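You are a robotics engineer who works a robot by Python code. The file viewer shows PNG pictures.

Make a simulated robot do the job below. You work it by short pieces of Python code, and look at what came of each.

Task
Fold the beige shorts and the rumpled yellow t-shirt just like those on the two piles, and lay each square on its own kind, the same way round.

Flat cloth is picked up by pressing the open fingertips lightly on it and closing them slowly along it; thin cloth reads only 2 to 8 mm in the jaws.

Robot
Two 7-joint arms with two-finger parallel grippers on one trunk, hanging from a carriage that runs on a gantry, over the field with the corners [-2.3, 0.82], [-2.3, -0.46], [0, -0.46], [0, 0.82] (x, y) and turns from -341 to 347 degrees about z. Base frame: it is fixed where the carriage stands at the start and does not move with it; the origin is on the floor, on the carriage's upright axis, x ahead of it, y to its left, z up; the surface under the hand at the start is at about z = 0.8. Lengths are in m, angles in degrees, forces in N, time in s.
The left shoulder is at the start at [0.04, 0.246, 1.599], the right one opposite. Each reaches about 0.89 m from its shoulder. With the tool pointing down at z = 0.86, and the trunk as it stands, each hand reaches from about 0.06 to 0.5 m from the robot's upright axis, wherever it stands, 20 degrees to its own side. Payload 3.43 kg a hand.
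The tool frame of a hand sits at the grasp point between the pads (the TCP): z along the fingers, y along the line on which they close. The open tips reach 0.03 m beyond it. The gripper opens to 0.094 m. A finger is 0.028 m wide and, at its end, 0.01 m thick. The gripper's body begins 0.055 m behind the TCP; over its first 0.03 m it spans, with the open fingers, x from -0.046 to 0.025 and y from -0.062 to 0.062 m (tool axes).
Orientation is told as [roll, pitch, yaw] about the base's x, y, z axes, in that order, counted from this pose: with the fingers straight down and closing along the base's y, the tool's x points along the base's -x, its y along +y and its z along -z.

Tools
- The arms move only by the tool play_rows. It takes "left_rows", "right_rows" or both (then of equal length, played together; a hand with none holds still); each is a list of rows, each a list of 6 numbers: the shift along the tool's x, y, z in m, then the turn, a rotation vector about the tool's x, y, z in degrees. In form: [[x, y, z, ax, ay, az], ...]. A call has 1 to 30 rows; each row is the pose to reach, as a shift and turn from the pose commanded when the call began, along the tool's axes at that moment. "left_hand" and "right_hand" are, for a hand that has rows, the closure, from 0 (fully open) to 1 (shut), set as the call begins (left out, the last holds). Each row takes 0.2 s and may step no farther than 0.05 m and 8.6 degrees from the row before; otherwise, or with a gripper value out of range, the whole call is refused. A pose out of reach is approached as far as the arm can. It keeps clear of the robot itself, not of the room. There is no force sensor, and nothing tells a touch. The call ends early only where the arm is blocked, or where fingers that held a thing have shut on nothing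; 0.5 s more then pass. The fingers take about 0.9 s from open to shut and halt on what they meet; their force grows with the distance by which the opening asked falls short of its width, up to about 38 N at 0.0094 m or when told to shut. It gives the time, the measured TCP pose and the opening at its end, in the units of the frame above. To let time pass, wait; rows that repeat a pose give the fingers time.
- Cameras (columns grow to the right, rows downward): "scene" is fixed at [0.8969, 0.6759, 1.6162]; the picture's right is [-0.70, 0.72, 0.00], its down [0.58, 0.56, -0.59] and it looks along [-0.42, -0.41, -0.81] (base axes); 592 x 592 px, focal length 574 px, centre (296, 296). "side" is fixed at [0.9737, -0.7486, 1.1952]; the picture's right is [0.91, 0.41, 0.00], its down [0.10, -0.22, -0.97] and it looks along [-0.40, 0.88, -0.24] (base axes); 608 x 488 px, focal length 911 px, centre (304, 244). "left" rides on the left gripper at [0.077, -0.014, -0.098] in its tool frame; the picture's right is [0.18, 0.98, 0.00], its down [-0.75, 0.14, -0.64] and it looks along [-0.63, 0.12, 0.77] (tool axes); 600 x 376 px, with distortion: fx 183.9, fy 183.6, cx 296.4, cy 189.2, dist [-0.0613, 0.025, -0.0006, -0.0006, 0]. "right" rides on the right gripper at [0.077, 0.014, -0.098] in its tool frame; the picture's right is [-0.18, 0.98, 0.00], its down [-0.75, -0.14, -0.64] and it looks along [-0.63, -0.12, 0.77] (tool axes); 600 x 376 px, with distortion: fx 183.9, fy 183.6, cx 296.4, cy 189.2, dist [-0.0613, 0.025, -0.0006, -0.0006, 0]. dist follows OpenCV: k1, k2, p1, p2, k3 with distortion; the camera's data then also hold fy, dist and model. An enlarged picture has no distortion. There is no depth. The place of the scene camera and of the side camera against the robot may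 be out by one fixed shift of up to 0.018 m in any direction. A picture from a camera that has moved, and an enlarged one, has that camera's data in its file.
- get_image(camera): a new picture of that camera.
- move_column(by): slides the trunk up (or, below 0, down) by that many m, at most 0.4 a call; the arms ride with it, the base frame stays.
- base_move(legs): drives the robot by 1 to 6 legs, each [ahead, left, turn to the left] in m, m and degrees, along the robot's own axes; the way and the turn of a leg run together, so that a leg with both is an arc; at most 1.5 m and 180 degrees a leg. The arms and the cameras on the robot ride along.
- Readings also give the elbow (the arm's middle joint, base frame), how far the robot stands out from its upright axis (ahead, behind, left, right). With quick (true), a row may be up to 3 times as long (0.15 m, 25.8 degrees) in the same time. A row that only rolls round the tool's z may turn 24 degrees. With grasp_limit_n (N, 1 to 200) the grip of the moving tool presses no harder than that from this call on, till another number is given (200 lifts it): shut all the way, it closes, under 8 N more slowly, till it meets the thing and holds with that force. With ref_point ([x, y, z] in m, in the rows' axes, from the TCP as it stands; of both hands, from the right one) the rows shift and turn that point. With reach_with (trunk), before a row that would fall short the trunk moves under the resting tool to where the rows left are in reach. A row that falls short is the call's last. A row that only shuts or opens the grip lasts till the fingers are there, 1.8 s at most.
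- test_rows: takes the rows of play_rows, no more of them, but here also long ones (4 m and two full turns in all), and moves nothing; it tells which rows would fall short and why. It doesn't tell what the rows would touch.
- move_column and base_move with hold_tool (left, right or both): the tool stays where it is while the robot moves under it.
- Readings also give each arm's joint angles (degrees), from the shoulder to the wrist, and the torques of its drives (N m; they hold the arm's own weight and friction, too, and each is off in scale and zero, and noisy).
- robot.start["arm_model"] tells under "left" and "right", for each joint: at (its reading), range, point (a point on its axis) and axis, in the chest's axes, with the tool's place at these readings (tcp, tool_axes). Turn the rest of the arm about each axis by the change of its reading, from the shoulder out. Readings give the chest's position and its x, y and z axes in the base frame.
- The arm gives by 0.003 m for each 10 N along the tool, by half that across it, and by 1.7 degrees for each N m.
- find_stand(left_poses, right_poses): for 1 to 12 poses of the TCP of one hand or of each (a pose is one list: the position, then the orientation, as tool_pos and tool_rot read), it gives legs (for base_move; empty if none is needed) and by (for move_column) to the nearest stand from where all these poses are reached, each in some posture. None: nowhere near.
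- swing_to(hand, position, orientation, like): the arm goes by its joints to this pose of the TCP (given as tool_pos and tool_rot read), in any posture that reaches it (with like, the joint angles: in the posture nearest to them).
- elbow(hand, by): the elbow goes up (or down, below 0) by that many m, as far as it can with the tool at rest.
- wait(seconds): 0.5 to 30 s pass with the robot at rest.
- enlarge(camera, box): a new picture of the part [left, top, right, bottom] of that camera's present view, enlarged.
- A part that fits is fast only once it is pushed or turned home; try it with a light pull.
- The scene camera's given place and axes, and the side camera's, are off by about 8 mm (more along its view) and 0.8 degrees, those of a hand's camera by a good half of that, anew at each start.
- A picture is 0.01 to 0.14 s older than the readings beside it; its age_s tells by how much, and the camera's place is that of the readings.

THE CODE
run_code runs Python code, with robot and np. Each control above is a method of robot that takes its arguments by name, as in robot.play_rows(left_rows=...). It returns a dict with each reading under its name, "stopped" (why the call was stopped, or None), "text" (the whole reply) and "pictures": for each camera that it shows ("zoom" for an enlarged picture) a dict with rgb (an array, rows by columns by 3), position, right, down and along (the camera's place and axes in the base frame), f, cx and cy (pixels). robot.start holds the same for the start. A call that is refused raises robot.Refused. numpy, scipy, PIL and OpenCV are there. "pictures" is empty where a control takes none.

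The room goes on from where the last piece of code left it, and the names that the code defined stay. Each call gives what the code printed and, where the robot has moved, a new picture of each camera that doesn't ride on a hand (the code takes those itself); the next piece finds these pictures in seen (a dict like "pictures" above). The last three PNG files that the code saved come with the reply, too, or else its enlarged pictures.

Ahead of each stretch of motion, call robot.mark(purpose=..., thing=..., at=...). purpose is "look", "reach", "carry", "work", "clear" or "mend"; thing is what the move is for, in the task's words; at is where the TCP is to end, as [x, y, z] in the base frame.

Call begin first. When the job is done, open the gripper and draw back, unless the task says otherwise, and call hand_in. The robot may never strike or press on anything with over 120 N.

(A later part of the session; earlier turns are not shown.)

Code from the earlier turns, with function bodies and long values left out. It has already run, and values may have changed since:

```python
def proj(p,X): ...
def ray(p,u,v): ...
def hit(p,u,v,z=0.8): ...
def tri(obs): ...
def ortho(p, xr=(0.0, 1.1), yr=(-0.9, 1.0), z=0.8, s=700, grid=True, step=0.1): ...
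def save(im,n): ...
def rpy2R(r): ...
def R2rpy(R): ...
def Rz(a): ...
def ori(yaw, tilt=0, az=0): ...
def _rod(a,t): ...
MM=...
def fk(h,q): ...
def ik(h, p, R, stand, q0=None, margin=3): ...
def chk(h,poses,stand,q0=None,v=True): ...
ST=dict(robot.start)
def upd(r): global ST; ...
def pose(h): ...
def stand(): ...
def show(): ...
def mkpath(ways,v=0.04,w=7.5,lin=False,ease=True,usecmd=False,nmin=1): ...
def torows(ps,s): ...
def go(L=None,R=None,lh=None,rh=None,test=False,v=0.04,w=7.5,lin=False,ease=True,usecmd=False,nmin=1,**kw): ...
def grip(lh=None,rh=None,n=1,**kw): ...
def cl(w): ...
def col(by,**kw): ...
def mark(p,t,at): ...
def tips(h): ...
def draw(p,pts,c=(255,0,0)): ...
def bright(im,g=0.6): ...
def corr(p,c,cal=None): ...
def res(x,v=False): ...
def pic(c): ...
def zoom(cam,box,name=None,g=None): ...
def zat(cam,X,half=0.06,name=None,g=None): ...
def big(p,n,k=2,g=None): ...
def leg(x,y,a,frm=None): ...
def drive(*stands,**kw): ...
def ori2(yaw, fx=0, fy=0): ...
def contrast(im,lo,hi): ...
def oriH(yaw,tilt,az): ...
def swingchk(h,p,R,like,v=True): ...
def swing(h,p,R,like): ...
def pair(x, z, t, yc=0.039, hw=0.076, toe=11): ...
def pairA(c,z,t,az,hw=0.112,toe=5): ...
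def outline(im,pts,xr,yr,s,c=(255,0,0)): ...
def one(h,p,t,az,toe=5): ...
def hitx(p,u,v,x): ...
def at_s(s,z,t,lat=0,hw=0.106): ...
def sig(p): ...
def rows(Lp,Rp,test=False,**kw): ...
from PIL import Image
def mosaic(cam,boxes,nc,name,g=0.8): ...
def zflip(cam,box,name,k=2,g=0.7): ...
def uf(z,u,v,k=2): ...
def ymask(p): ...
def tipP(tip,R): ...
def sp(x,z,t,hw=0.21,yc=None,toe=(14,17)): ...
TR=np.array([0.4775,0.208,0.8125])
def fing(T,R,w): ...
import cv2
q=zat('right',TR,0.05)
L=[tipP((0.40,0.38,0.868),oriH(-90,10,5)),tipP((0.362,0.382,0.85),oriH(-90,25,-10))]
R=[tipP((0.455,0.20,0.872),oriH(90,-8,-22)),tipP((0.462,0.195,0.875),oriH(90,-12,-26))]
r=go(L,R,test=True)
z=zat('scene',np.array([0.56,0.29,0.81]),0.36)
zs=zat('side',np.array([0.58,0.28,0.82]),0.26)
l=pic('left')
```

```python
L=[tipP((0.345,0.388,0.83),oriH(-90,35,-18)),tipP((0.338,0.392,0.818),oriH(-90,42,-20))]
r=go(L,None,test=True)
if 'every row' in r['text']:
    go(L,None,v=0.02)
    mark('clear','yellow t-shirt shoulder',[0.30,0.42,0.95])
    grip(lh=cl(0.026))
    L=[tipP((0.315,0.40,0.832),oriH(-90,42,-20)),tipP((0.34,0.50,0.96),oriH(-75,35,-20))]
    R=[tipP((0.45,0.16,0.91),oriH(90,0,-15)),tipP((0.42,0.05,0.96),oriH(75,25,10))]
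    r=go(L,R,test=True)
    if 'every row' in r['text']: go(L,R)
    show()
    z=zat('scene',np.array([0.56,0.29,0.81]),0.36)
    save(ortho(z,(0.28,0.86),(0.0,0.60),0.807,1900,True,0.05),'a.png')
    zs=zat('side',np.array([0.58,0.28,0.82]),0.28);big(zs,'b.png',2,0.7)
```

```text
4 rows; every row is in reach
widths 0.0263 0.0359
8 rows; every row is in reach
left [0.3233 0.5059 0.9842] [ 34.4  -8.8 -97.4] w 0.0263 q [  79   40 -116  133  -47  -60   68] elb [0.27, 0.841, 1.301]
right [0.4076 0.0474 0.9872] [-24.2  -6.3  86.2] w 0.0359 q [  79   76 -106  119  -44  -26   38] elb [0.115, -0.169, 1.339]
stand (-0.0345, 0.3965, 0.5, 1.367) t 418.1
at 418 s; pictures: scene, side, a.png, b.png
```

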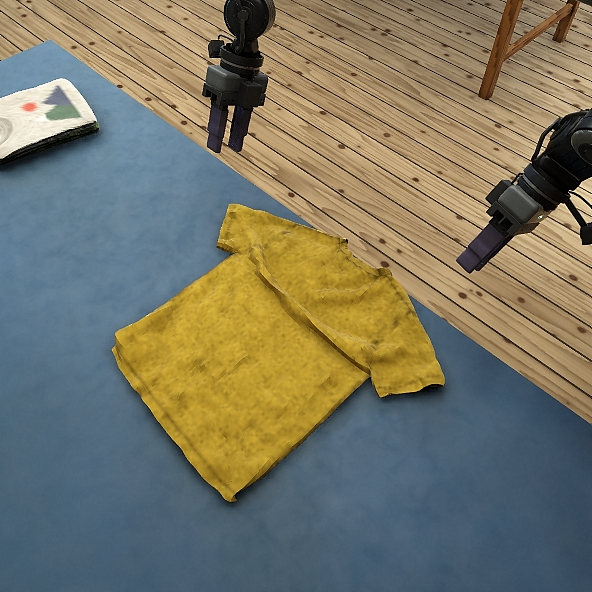

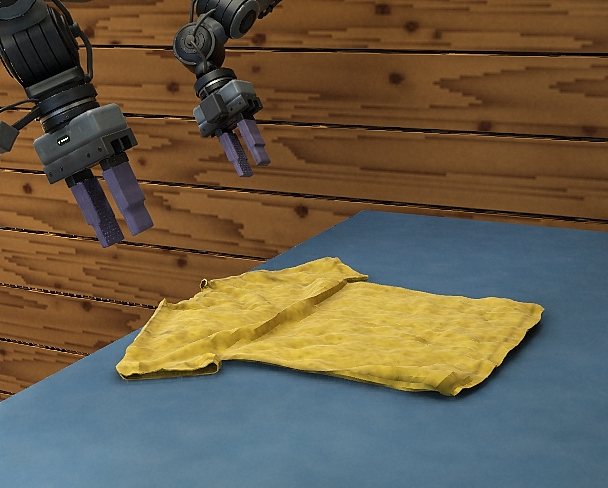

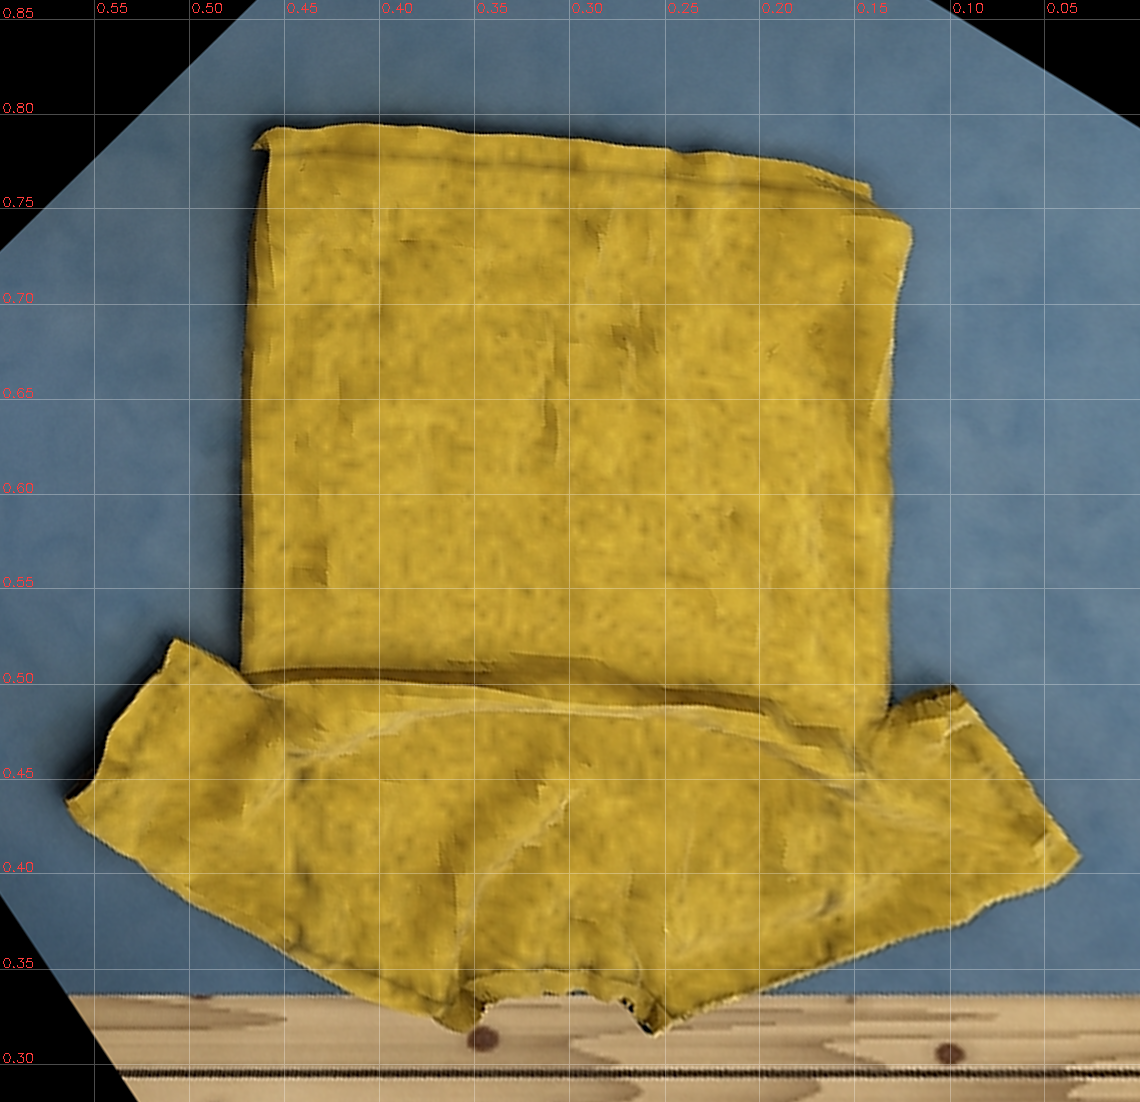

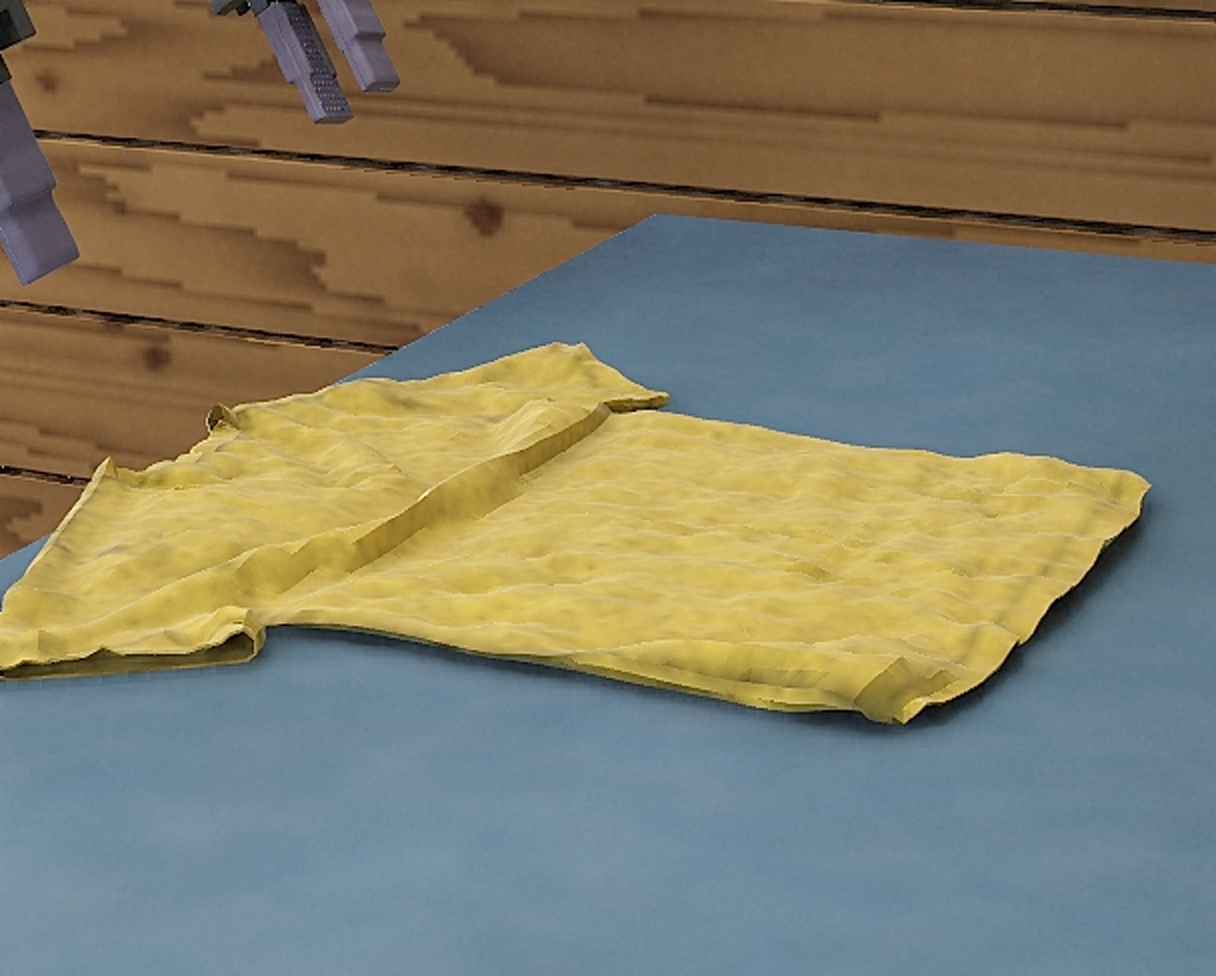

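```python
a,B,pts,axs=fk('left',np.array(ST['left_joint angles']));print(np.round(pts,3),a)
def segd(p1,q1,p2,q2):
    t=np.linspace(0,1,9)[:,None];A=p1+(q1-p1)*t;Bb=p2+(q2-p2)*t
    return np.linalg.norm(A[:,None]-Bb[None],axis=2).min()
def caps(pts,p,R):
    return [(pts[1],pts[3],0.055),(pts[3],pts[5],0.05),(pts[5],p-R[:,2]*0.07,0.058),(p-R[:,2]*0.07,p+R[:,2]*0.03,0.02),(p-R[:,2]*0.13,p-R[:,2]*0.11+R[:,0]*0.085,0.022)]
NOM={'left':[30,15,-20,60,0,-70,0],'right':[30,15,-20,60,0,-70,0]}
def ev(Lw,Rw,st,v=False,q0=None):
    qs={h:np.array((q0 or NOM)[h],float) for h in NOM};err=0;cl_=9;mg=99
    for i in range(len(Lw)):
        C={};s=st[i] if isinstance(st,list) else st
        for h,W in (('left',Lw),('right',Rw)):
            q,ep,er,pts=ik(h,W[i][0],W[i][1],s,qs[h]);qs[h]=q;err=max(err,ep+er*0.003);C[h]=caps(pts,np.array(W[i][0]),W[i][1])
            rg=MM[h]['rg'];mg=min(mg,np.min(np.minimum(q-rg[:,0],rg[:,1]-q)))
            if v:print(h,np.round(W[i][0],3),np.round(q).astype(int),'%.3f'%ep,np.round(pts[3],2))
        c=min(segd(a_[0],a_[1],b_[0],b_[1])-a_[2]-b_[2] for a_ in C['left'] for b_ in C['right']);cl_=min(cl_,c)
        if v:print('  clear %.3f'%c)
        if err>0.01 and not v:break
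    return err,cl_,mg
import itertools,time
def wl(far_fx,near_fx,fy1,fy1f):
    far=[tipP((0.765,0.455,0.802),ori2(0,far_fx,0)),tipP((0.765,0.395,0.865),ori2(0,far_fx,fy1f/2)),tipP((0.765,0.335,0.818),ori2(0,far_fx,fy1f))]
    near=[tipP((0.442,0.547,0.802),ori2(0,near_fx,0)),tipP((0.442,0.395,0.955),ori2(0,near_fx+10,fy1/2)),tipP((0.442,0.245,0.822),ori2(0,near_fx+10,fy1))]
    return near,far
t0=time.time();res=[]
near,far=wl(18,5,15,10)
for cfg,heads in (('Lnear',(20,30,40,50)),('Rnear',(-10,-20,-30,-40))):
    for hd in heads:
        for yb in np.arange(0.15,0.66,0.1):
            for cz in (1.24,1.33):
                st=(0,yb,hd,cz)
                e=ev(near,far,st) if cfg=='Lnear' else ev(far,near,st)
                if e[0]<0.01:res.append((cfg,hd,round(yb,2),cz,np.round(e,3)))
for x in res:print(x)
print(time.time()-t0)
```

```text
[[ 0.04   0.173  0.   ]
 [ 0.04   0.246  0.   ]
 [ 0.117  0.311 -0.015]
 [ 0.311  0.441 -0.066]
 [ 0.292  0.174 -0.165]
 [ 0.258  0.143 -0.228]
 [ 0.287  0.132 -0.273]] [ 0.3604  0.1046 -0.3831]
3.636733055114746
at 418 s; pictures: none, as the robot has not moved
```

```python
print(ev(near,far,(0,0.35,40,1.28),True))
print(ev(far,near,(0,0.45,-30,1.28),True))
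```

```text
left [0.439 0.547 0.832] [ 22 -18 -38  70  -2 -94   3] 0.000 [0.06 0.56 1.  ]
right [0.756 0.455 0.831] [ 33   9   2  60  16 -78  18] 0.000 [0.38 0.28 1.02]
  clear 0.107
left [0.434 0.391 0.984] [  32  -20  -72   88   28 -109    7] 0.018 [0.1  0.56 1.02]
right [0.756 0.392 0.893] [ 27  10  14  79  13 -89  11] 0.000 [0.37 0.25 1.  ]
  clear 0.003
left [0.434 0.237 0.85 ] [ 24 -20 -86  77  -1 -89  47] 0.080 [0.06 0.53 1.  ]
right [0.756 0.33  0.846] [ 24   5  32  79   6 -82   2] 0.000 [0.34 0.25 0.98]
  clear -0.103
(np.float64(0.10865721249956577), np.float64(-0.10303757011854027), np.float64(3.000000000001023))
left [0.756 0.455 0.831] [ 32   8   3  62  10 -78  13] 0.000 [0.36 0.58 1.01]
right [0.439 0.547 0.832] [ 17 -20 -63  74 -10 -88  45] 0.053 [0.07 0.29 0.99]
  clear -0.046
left [0.756 0.392 0.893] [ 40   8 -11  60  15 -87  19] 0.000 [0.39 0.56 1.04]
right [0.434 0.391 0.984] [  18  -20  -45   97    5 -107   13] 0.000 [0.08 0.28 0.99]
  clear 0.032
left [0.756 0.33  0.846] [ 53   1 -19  30  14 -74  28] 0.000 [0.41 0.5  1.1 ]
right [0.434 0.237 0.85 ] [ 11 -20 -20  89  33 -93 -41] 0.001 [0.05 0.28 0.98]
  clear 0.152
(np.float64(0.0758826339703427), np.float64(-0.04600223853576187), np.float64(3.0000000000010267))
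at 418 s; pictures: none, as the robot has not moved
```

```python
def wl2(xf,ffx,nfx,nfy0,nfy1,P0=(0.44,0.547),yawn=0,yawf=0,ffy=0):
    y1=2*0.396-P0[1];r_=P0[1]-0.396
    far=[tipP((xf,0.455,0.802),ori2(yawf,ffx,0)),tipP((xf,0.395,0.865),ori2(yawf,ffx+5,ffy/2)),tipP((xf,0.335,0.818),ori2(yawf,ffx+10,ffy))]
    near=[tipP((P0[0],P0[1],0.802),ori2(yawn,nfx,nfy0)),tipP((P0[0],0.396,0.805+r_),ori2(yawn,nfx+15,(nfy0+nfy1)/2)),tipP((P0[0],y1,0.822),ori2(yawn,nfx+10,nfy1))]
    return near,far
res=[]
for P0 in ((0.44,0.547),(0.41,0.51)):
  for nfy0 in (0,12):
    near,far=wl2(0.755,15,12,nfy0,25,P0)
    for hd in (-5,-12,-20,-28):
        for yb in np.arange(0.40,0.66,0.05):
            for cz in (1.22,1.30):
                e=ev(far,near,(0,yb,hd,cz))
                if e[0]<0.004:res.append((P0,nfy0,hd,round(yb,2),cz,np.round(e,3)))
for x in res:print(x)
```

```text
((0.44, 0.547), 0, -5, np.float64(0.4), 1.22, array([ 0.002, -0.06 ,  3.   ]))
((0.44, 0.547), 0, -12, np.float64(0.45), 1.22, array([ 0.   , -0.079,  3.   ]))
((0.44, 0.547), 0, -20, np.float64(0.5), 1.22, array([ 0.   , -0.062,  3.   ]))
((0.44, 0.547), 0, -28, np.float64(0.55), 1.22, array([ 0.  , -0.04,  3.  ]))
((0.44, 0.547), 12, -5, np.float64(0.4), 1.22, array([ 0.002, -0.036,  3.   ]))
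((0.44, 0.547), 12, -12, np.float64(0.45), 1.22, array([ 0.   , -0.038,  3.   ]))
((0.44, 0.547), 12, -20, np.float64(0.5), 1.22, array([ 0.   , -0.021,  3.   ]))
((0.41, 0.51), 0, -5, np.float64(0.4), 1.22, array([ 0.002, -0.036,  3.   ]))
((0.41, 0.51), 0, -12, np.float64(0.4), 1.22, array([ 0.   , -0.062,  3.   ]))
((0.41, 0.51), 0, -12, np.float64(0.4), 1.3, array([ 0.001, -0.009,  3.   ]))
((0.41, 0.51), 0, -12, np.float64(0.45), 1.22, array([ 0.   , -0.037,  3.   ]))
((0.41, 0.51), 0, -20, np.float64(0.4), 1.3, array([ 0.001, -0.05 ,  3.   ]))
((0.41, 0.51), 0, -20, np.float64(0.45), 1.22, array([ 0.   , -0.039,  3.   ]))
((0.41, 0.51), 0, -20, np.float64(0.5), 1.22, array([ 0.   , -0.016,  3.   ]))
((0.41, 0.51), 0, -28, np.float64(0.45), 1.3, array([ 0.002, -0.039,  3.   ]))
((0.41, 0.51), 0, -28, np.float64(0.5), 1.22, array([ 0.   , -0.016,  3.   ]))
((0.41, 0.51), 0, -28, np.float64(0.55), 1.22, array([0.   , 0.006, 3.   ]))
((0.41, 0.51), 12, -5, np.float64(0.4), 1.22, array([ 0.002, -0.002,  3.   ]))
((0.41, 0.51), 12, -12, np.float64(0.4), 1.22, array([ 0.   , -0.023,  3.   ]))
((0.41, 0.51), 12, -12, np.float64(0.4), 1.3, array([0.001, 0.016, 3.   ]))
((0.41, 0.51), 12, -12, np.float64(0.45), 1.22, array([0.   , 0.004, 3.   ]))
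((0.41, 0.51), 12, -20, np.float64(0.4), 1.3, array([ 0.   , -0.014,  3.   ]))
((0.41, 0.51), 12, -20, np.float64(0.45), 1.22, array([ 0.   , -0.004,  3.   ]))
((0.41, 0.51), 12, -20, np.float64(0.5), 1.22, array([0.   , 0.022, 3.   ]))
((0.41, 0.51), 12, -28, np.float64(0.45), 1.3, array([0.002, 0.001, 3.   ]))
((0.41, 0.51), 12, -28, np.float64(0.5), 1.22, array([0.   , 0.016, 3.   ]))
((0.41, 0.51), 12, -28, np.float64(0.55), 1.22, array([0.  , 0.04, 3.  ]))
at 418 s; pictures: none, as the robot has not moved
```

```python
def lean(yaw,a1,az1,a2=0,az2=0):
    v=a1*np.array([np.cos(np.radians(az1)),np.sin(np.radians(az1))])+a2*np.array([np.cos(np.radians(az2)),np.sin(np.radians(az2))])
    return ori2(yaw,v[0],v[1])
def foldL(P0=(0.405,0.512),xf=0.76,yf=0.393):
    near=[];far=[]
    for th in (0,35,65,95,125,155,180):
        s=th/180;c=np.cos(np.radians(th));sn=np.sin(np.radians(th))
        rn=P0[1]-yf-0.004*s;rf=0.457-yf-0.006*s
        near.append(tipP((P0[0],yf+rn*c,0.803+0.018*s+rn*sn*0.95),lean(58-105*s,13+22*min(1,s*1.6),58-26*s)))
        far.append(tipP((xf,yf+rf*c,0.804+0.014*s+rf*sn*0.9),ori2(0,14+10*s,14*s)))
    return near,far
near,far=foldL()
for st in ((0,0.5,-20,1.23),(0,0.47,-20,1.25),(0,0.5,-25,1.25),(0,0.53,-28,1.25)):
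    print(st,ev(far,near,st),ev(far,near,st,q0={'left':[60,25,-80,60,-60,-20,70],'right':[40,20,-70,80,0,-70,0]}))
print(ev(far,near,(0,0.5,-25,1.25),True,q0={'left':[60,25,-80,60,-60,-20,70],'right':[40,20,-70,80,0,-70,0]}))
```

```text
(0, 0.5, -20, 1.23) (np.float64(0.020601710943432654), np.float64(0.016437558647628005), np.float64(3.0000000000001243)) (np.float64(0.020601710935834416), np.float64(0.07451089710582987), np.float64(3.0000000000005578))
(0, 0.47, -20, 1.25) (np.float64(0.01982033232181824), np.float64(0.004199841053289043), np.float64(3.0000000000000036)) (np.float64(0.019820332375139065), np.float64(0.07432750854235959), np.float64(3.0000000000000036))
(0, 0.5, -25, 1.25) (np.float64(0.016529930753310933), np.float64(0.014827904631191942), np.float64(3.0000000000000036)) (np.float64(0.016529930678853756), np.float64(0.09086257756779043), np.float64(3.0000000000000036))
(0, 0.53, -28, 1.25) (np.float64(0.010908122735186675), np.float64(0.027282040851669333), np.float64(3.0000000000000036)) (np.float64(0.010908123124657122), np.float64(0.09839698380368134), np.float64(3.0000000000000036))
left [0.753 0.457 0.833] [ 69  13 -56  22 -63 -38 105] 0.000 [0.45 0.62 1.14]
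right [0.401 0.506 0.832] [  7 -19 -41  88 -10 -97 -30] 0.000 [0.04 0.35 0.94]
  clear 0.091
left [0.752 0.443 0.868] [ 71  13 -57  26 -67 -42 111] 0.000 [0.45 0.62 1.16]
right [0.399 0.482 0.899] [   4  -20  -39  102   -3 -102  -20] 0.000 [0.03 0.36 0.94]
  clear 0.107
left [0.751 0.417 0.888] [ 74   8 -57  21 -66 -46 110] 0.000 [0.45 0.59 1.17]
right [0.396 0.433 0.938] [   2  -20  -34  111    4 -104  -16] 0.000 [0.02 0.36 0.94]
  clear 0.122
left [0.75  0.384 0.894] [ 75   1 -50  11 -56 -54  98] 0.000 [0.43 0.55 1.18]
right [0.394 0.372 0.949] [   0  -20  -27  117   17 -104  -18] 0.000 [0.01 0.36 0.94]
  clear 0.139
left [0.749 0.354 0.885] [ 73  -4 -39   9 -35 -64  78] 0.000 [0.42 0.53 1.17]
right [0.392 0.315 0.931] [   0  -20  -20  118   32 -102  -24] 0.000 [0.01 0.36 0.94]
  clear 0.158
left [0.749 0.334 0.865] [ 67  -9 -31  10   0 -68  47] 0.004 [0.4  0.51 1.15]
right [0.391 0.278 0.889] [  1 -20 -16 113  51 -98 -29] 0.000 [0.02 0.36 0.94]
  clear 0.165
left [0.748 0.328 0.845] [ 66 -10 -35  10   0 -67  50] 0.013 [0.39 0.51 1.14]
right [0.39  0.269 0.846] [  5 -20 -15 106  81 -95 -44] 0.007 [0.04 0.35 0.94]
  clear 0.178
(np.float64(0.016529930678853756), np.float64(0.09086257756779043), np.float64(3.0000000000000036))
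at 418 s; pictures: none, as the robot has not moved
```

```python
mark('reach','yellow t-shirt left side',[0.755,0.457,0.87])
drive((-0.003,0.51,-27));show()
near,far=foldL()
up=np.array([0,0,0.117+0.05])
L=[(far[0][0]+up,far[0][1])];R=[(near[0][0]+up,near[0][1])]
r=go(L,R,test=True)
st=stand()
ql=swingchk('left',L[0][0],L[0][1],[60,15,-45,35,-40,-50,70]);qr=swingchk('right',R[0][0],R[0][1],[10,-10,-55,92,-5,-95,-20])
```

```text
stand (-0.0044, 0.5114, -28.0, 1.367)
left [0.3636 0.4358 0.9839] [  34.5   -8.8 -125.9] w 0.0263 q [  79   40 -116  133  -46  -60   68] elb [0.477, 0.756, 1.301]
right [ 0.2189 -0.0077  0.987 ] [-24.2  -6.3  57.8] w 0.0359 q [  79   76 -106  119  -44  -26   38] elb [-0.141, -0.059, 1.338]
stand (-0.0044, 0.5114, -28.0, 1.367) t 420.0
18 rows; every row is in reach
left q [ 60.  17. -25.  37. -68. -65.  99.] err 0.0
[[0.36 0.43 0.98 0.48 0.75 1.3  0.29 0.52 1.14]
 [0.45 0.37 1.01 0.48 0.74 1.29 0.35 0.46 1.15]
 [0.53 0.33 1.05 0.48 0.72 1.29 0.41 0.41 1.18]
 [0.61 0.32 1.09 0.47 0.7  1.28 0.47 0.38 1.21]
 [0.68 0.33 1.12 0.47 0.69 1.27 0.54 0.37 1.24]
 [0.73 0.35 1.13 0.47 0.68 1.26 0.6  0.37 1.26]
 [0.77 0.39 1.11 0.46 0.67 1.25 0.65 0.4  1.25]
 [0.78 0.43 1.06 0.46 0.66 1.24 0.69 0.43 1.23]
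 [0.75 0.46 1.   0.45 0.65 1.23 0.71 0.46 1.18]]
right q [  13.  -20.  -50.   90.   20. -104.  -52.] err 0.0
[[ 0.22 -0.01  0.99 -0.14 -0.06  1.34  0.14  0.02  1.16]
 [ 0.31  0.04  0.98 -0.08 -0.06  1.31  0.2   0.07  1.14]
 [ 0.38  0.11  0.98 -0.02 -0.04  1.26  0.26  0.14  1.12]
 [ 0.43  0.18  0.99  0.02 -0.    1.21  0.29  0.21  1.12]
 [ 0.46  0.26  1.    0.06  0.05  1.15  0.32  0.29  1.12]
 [ 0.47  0.32  1.    0.07  0.12  1.11  0.34  0.36  1.13]
 [ 0.46  0.38  1.    0.08  0.19  1.08  0.36  0.41  1.15]
 [ 0.44  0.44  1.    0.07  0.28  1.06  0.37  0.45  1.17]
 [ 0.4   0.51  1.    0.06  0.36  1.07  0.38  0.47  1.18]]
at 420 s; pictures: scene, side
```

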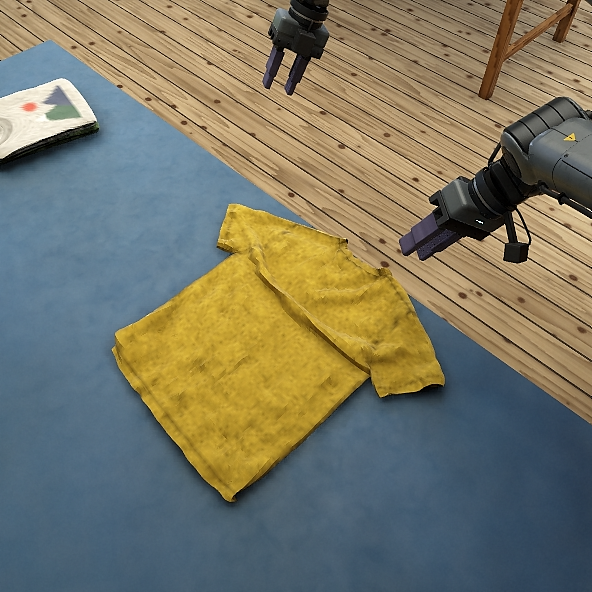

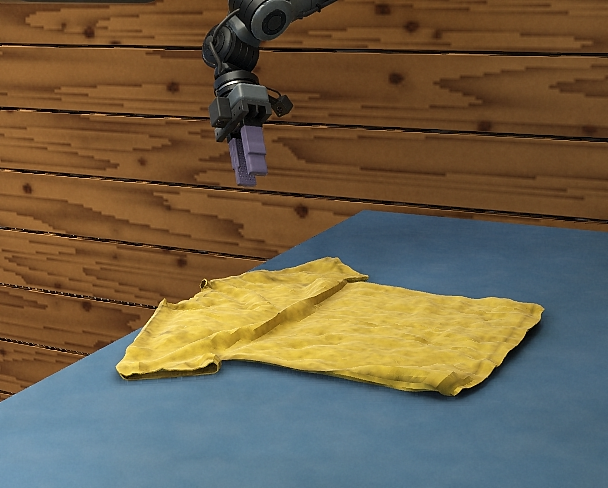

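```python
go(L,R,lh=cl(0.034),rh=cl(0.034));col(-0.117);show()
def tips(P): return P[0]+0.03*P[1][:,2]
def prev(items,w=0.034,half=0.06,name='c.png'):
    ims=[]
    for cam,P in items:
        T=tips(P);q=zat(cam,T,half);a=(255*(q['rgb']/255.)**0.8).astype(np.uint8).copy()
        for X in fing(T,P[1],w):
            u,v=proj(q,X);cv2.circle(a,(int(u),int(v)),3,(255,0,0),-1)
        ims.append(a)
    Image.fromarray(np.vstack(ims)).resize((1200,752*len(ims)),Image.LANCZOS).save(name)
prev([('left',far[0]),('right',near[0])])
print(np.round(fing(tips(far[0]),far[0][1],0.034),3));print(np.round(fing(tips(near[0]),near[0][1],0.034),3))
```

```text
left [0.7525 0.4573 0.8835] [  0.  -14.   -0.1] w 0.0344 q [ 80  20 -90  36 -70 -12 131] elb [0.474, 0.638, 1.193]
right [0.4018 0.5065 0.8827] [  0.1 -13.   58.1] w 0.0329 q [ 80 -10 -98  83 -69 -11  95] elb [0.243, 0.205, 1.186]
stand (-0.0043, 0.5116, -28.0, 1.2498) t 426.1
[[0.774 0.44  0.807]
 [0.746 0.44  0.801]
 [0.774 0.43  0.807]
 [0.746 0.43  0.801]
 [0.774 0.474 0.807]
 [0.746 0.474 0.801]
 [0.774 0.484 0.807]
 [0.746 0.484 0.801]]
[[0.427 0.515 0.806]
 [0.412 0.491 0.8  ]
 [0.435 0.509 0.806]
 [0.421 0.486 0.8  ]
 [0.398 0.533 0.806]
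 [0.383 0.509 0.8  ]
 [0.389 0.538 0.806]
 [0.375 0.515 0.8  ]]
at 426 s; pictures: scene, side, c.png
```

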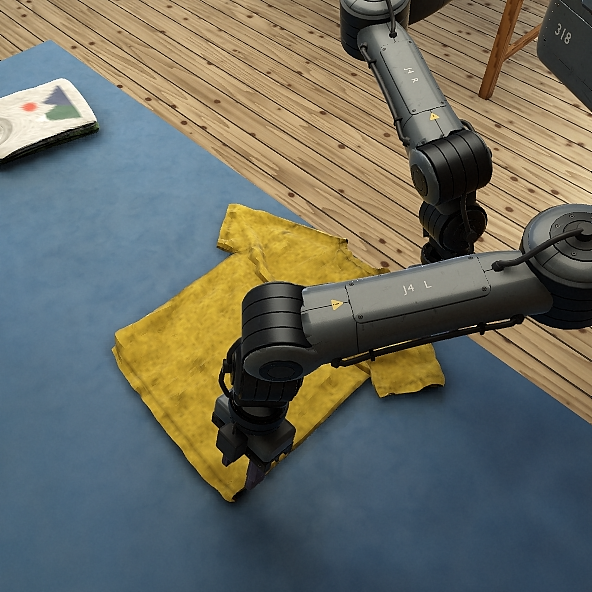

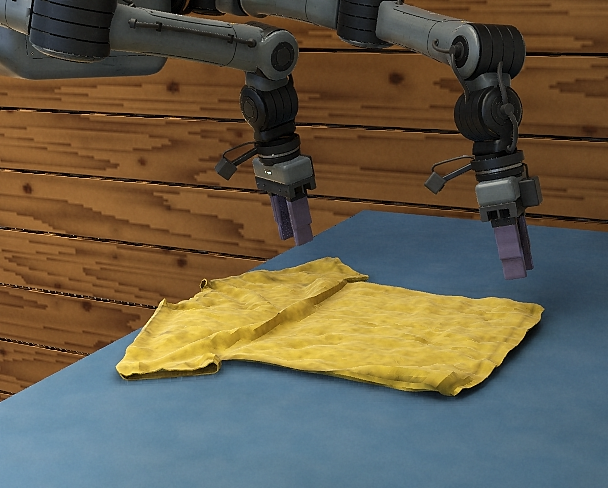

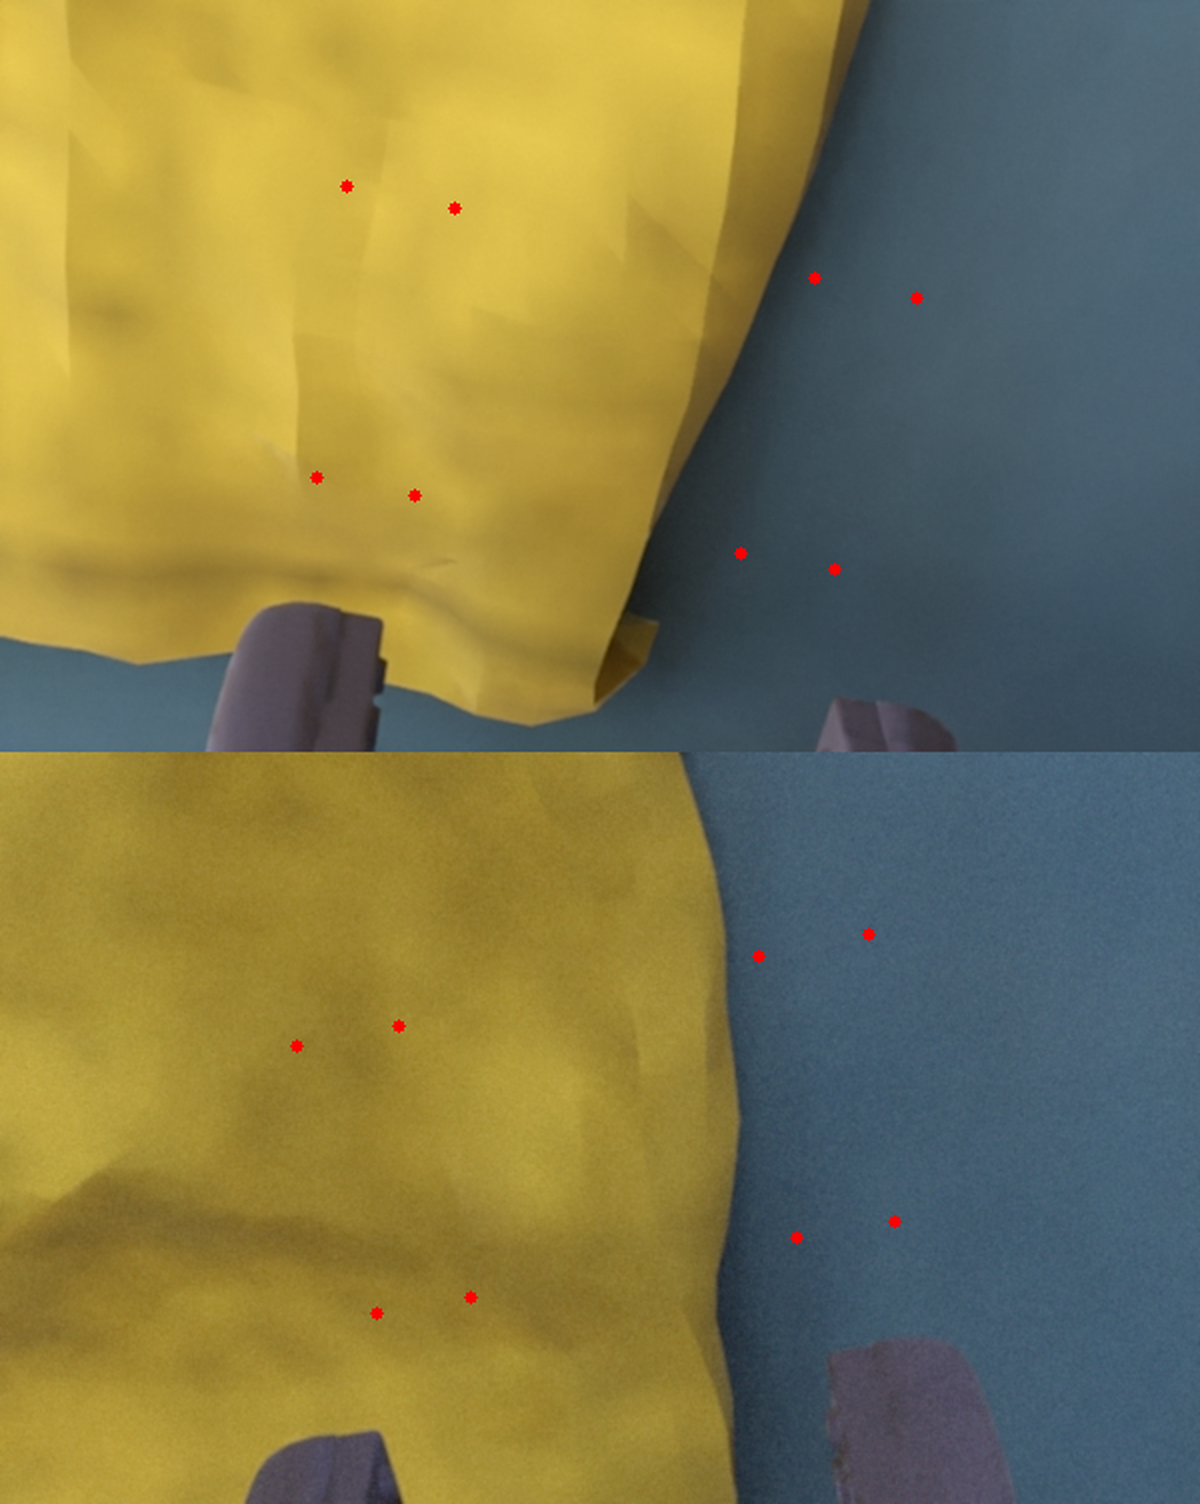

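```python
def foldL(P0=(0.405,0.512),xf=0.763,yf=0.397,y0=0.456):
    near=[];far=[]
    for th in (0,35,65,95,125,155,180):
        s=th/180;c=np.cos(np.radians(th));sn=np.sin(np.radians(th))
        rn=P0[1]-yf-0.007*s;rf=y0-yf-0.005*s
        near.append(tipP((P0[0],yf+rn*c,0.8035+0.02*s+rn*sn*0.93),lean(58-100*s,10+25*min(1,s*1.6),58-26*s)))
        far.append(tipP((xf,yf+rf*c,0.8035+0.015*s+rf*sn*0.92),ori2(0,11+13*s,10*s)))
    return near,far
near,far=foldL()
r=go(far,near,test=True)
if 'every row' in r['text']:
    go(far[:1],near[:1],v=0.025)
    grip(lh=1.0,rh=1.0);show()
    l=pic('left');rr=pic('right')
    Image.fromarray(np.vstack([l['rgb'],rr['rgb']])).resize((1200,1504),Image.LANCZOS).save('c.png')
```

```text
16 rows; left hand would fall short: row 16 (row 16: the arm is stretched; short by 0.006 m and 1.0 degrees; the last pose is in reach with the trunk moved by -0.1 m; with reach_with the robot looks for a place from which the rows are in reach)
at 426 s; pictures: scene, side
```

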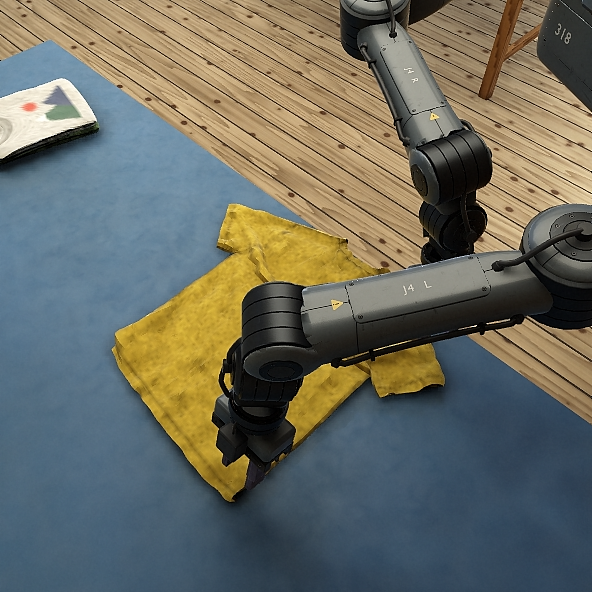

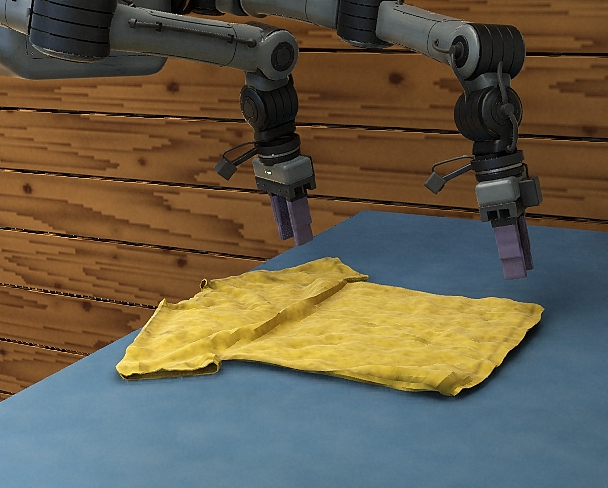

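```python
def foldL(P0=(0.405,0.512),xf=0.763,yf=0.397,y0=0.456):
    near=[];far=[]
    for th in (0,35,65,95,125,155,180):
        s=th/180;c=np.cos(np.radians(th));sn=np.sin(np.radians(th))
        rn=P0[1]-yf-0.007*s;rf=y0-yf-0.005*s
        near.append(tipP((P0[0],yf+rn*c,0.8035+0.02*s+rn*sn*0.93),lean(58-100*s,10+25*min(1,s*1.6),58-26*s)))
        far.append(tipP((xf,yf+rf*c,0.8035+0.016*s+rf*sn*0.92),ori2(0,11+13*s,2*s)))
    return near,far
near,far=foldL()
r=go(far+[tipP((0.763,0.305,0.82),ori2(0,24,-8))],near+[near[-1]],test=True)
if 'every row' in r['text']:
    go(far[:1],near[:1],v=0.025)
    grip(lh=1.0,rh=1.0);show()
    l=pic('left');rr=pic('right')
    Image.fromarray(np.vstack([l['rgb'],rr['rgb']])).resize((1200,1504),Image.LANCZOS).save('c.png')
```

```text
18 rows; every row is in reach
widths 0.003 0.003
left [0.7576 0.4569 0.8333] [ -0.3 -10.9   0.1] w 0.003 q [  79    8 -126   18  -58   23  142] elb [0.447, 0.574, 1.17]
right [0.4036 0.507  0.8339] [ -0.4 -10.1  57.7] w 0.003 q [  76  -14 -104   76  -66  -11   92] elb [0.243, 0.227, 1.167]
stand (-0.0043, 0.5116, -28.0, 1.2502) t 429.0
at 429 s; pictures: scene, side, c.png
```

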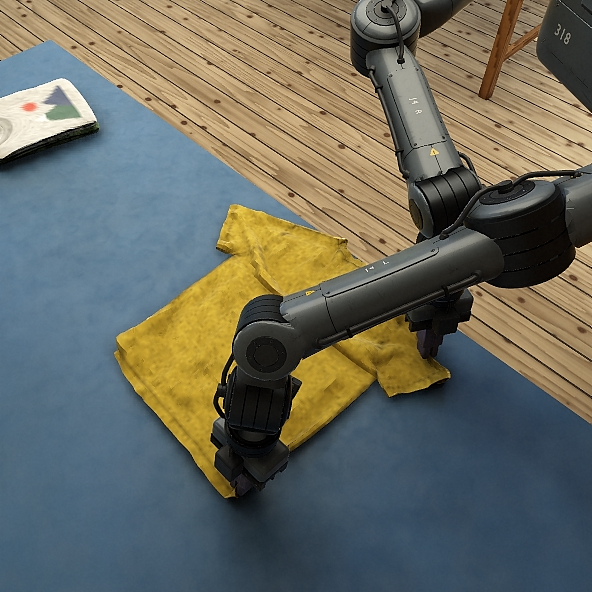

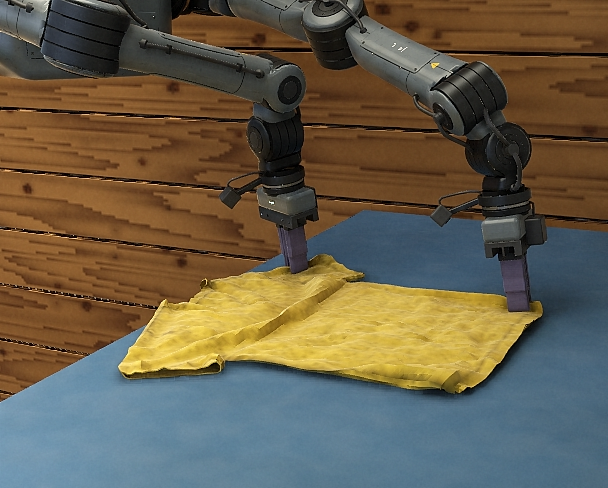

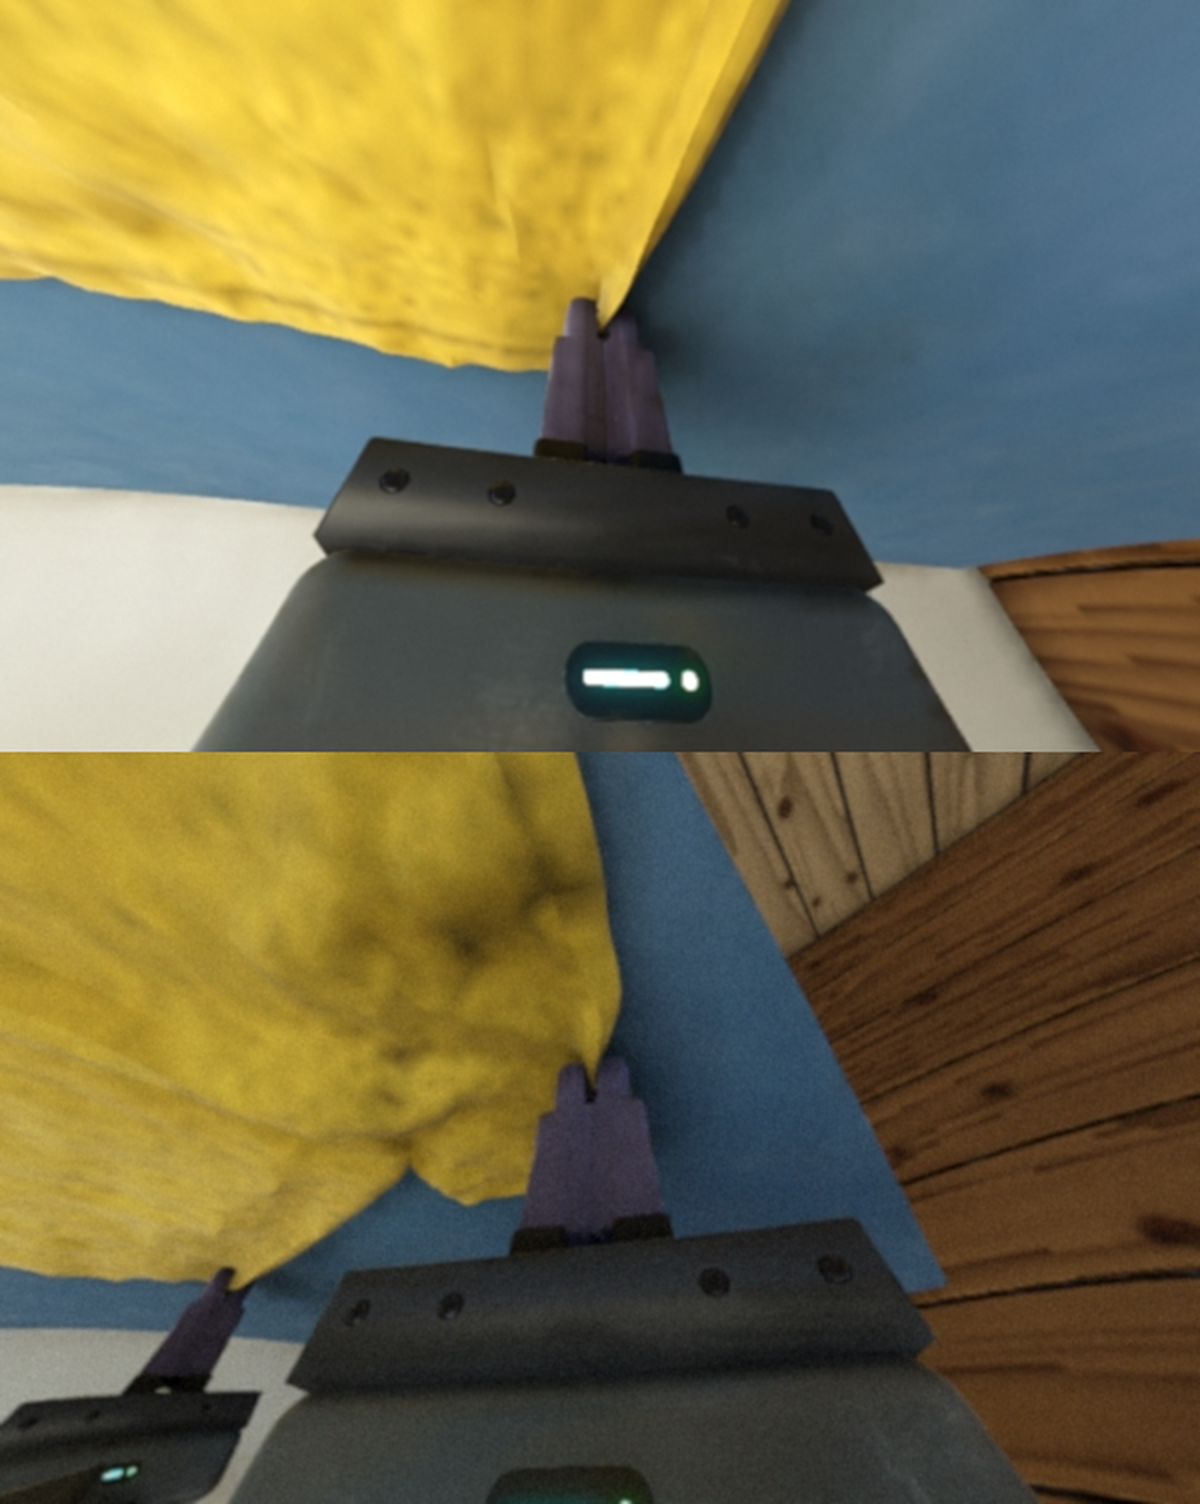

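```python
mark('work','yellow t-shirt: fold the left side in',list(far[-1][0]))
r=go(far[1:],near[1:],v=0.025,w=7);show()
z=zat('scene',np.array([0.56,0.29,0.81]),0.33)
save(ortho(z,(0.28,0.86),(0.0,0.60),0.81,1900,True,0.05),'a.png')
zs=zat('side',np.array([0.58,0.30,0.82]),0.26);big(zs,'b.png',2,0.7)
l=pic('left');rr=pic('right')
Image.fromarray(np.vstack([l['rgb'],rr['rgb']])).resize((1200,1504),Image.LANCZOS).save('c.png')
```

```text
left off by [0.0003 0.0138 0.0294]
right off by [0.0005 0.0131 0.0481]
left [0.7511 0.3558 0.8763] [  2.1 -21.1  -0.6] w 0.003 q [  83   -6 -147   17  -51   28  163] elb [0.415, 0.513, 1.183]
right [0.3909 0.293  0.8962] [ 31.4 -15.7 -28.7] w 0.003 q [ 62  36 -80 110 -53 -23 143] elb [0.0639, -0.0, 1.116]
stand (-0.0043, 0.5116, -28.0, 1.2497) t 432.2
at 433 s; pictures: scene, side, a.png, b.png, c.png
```

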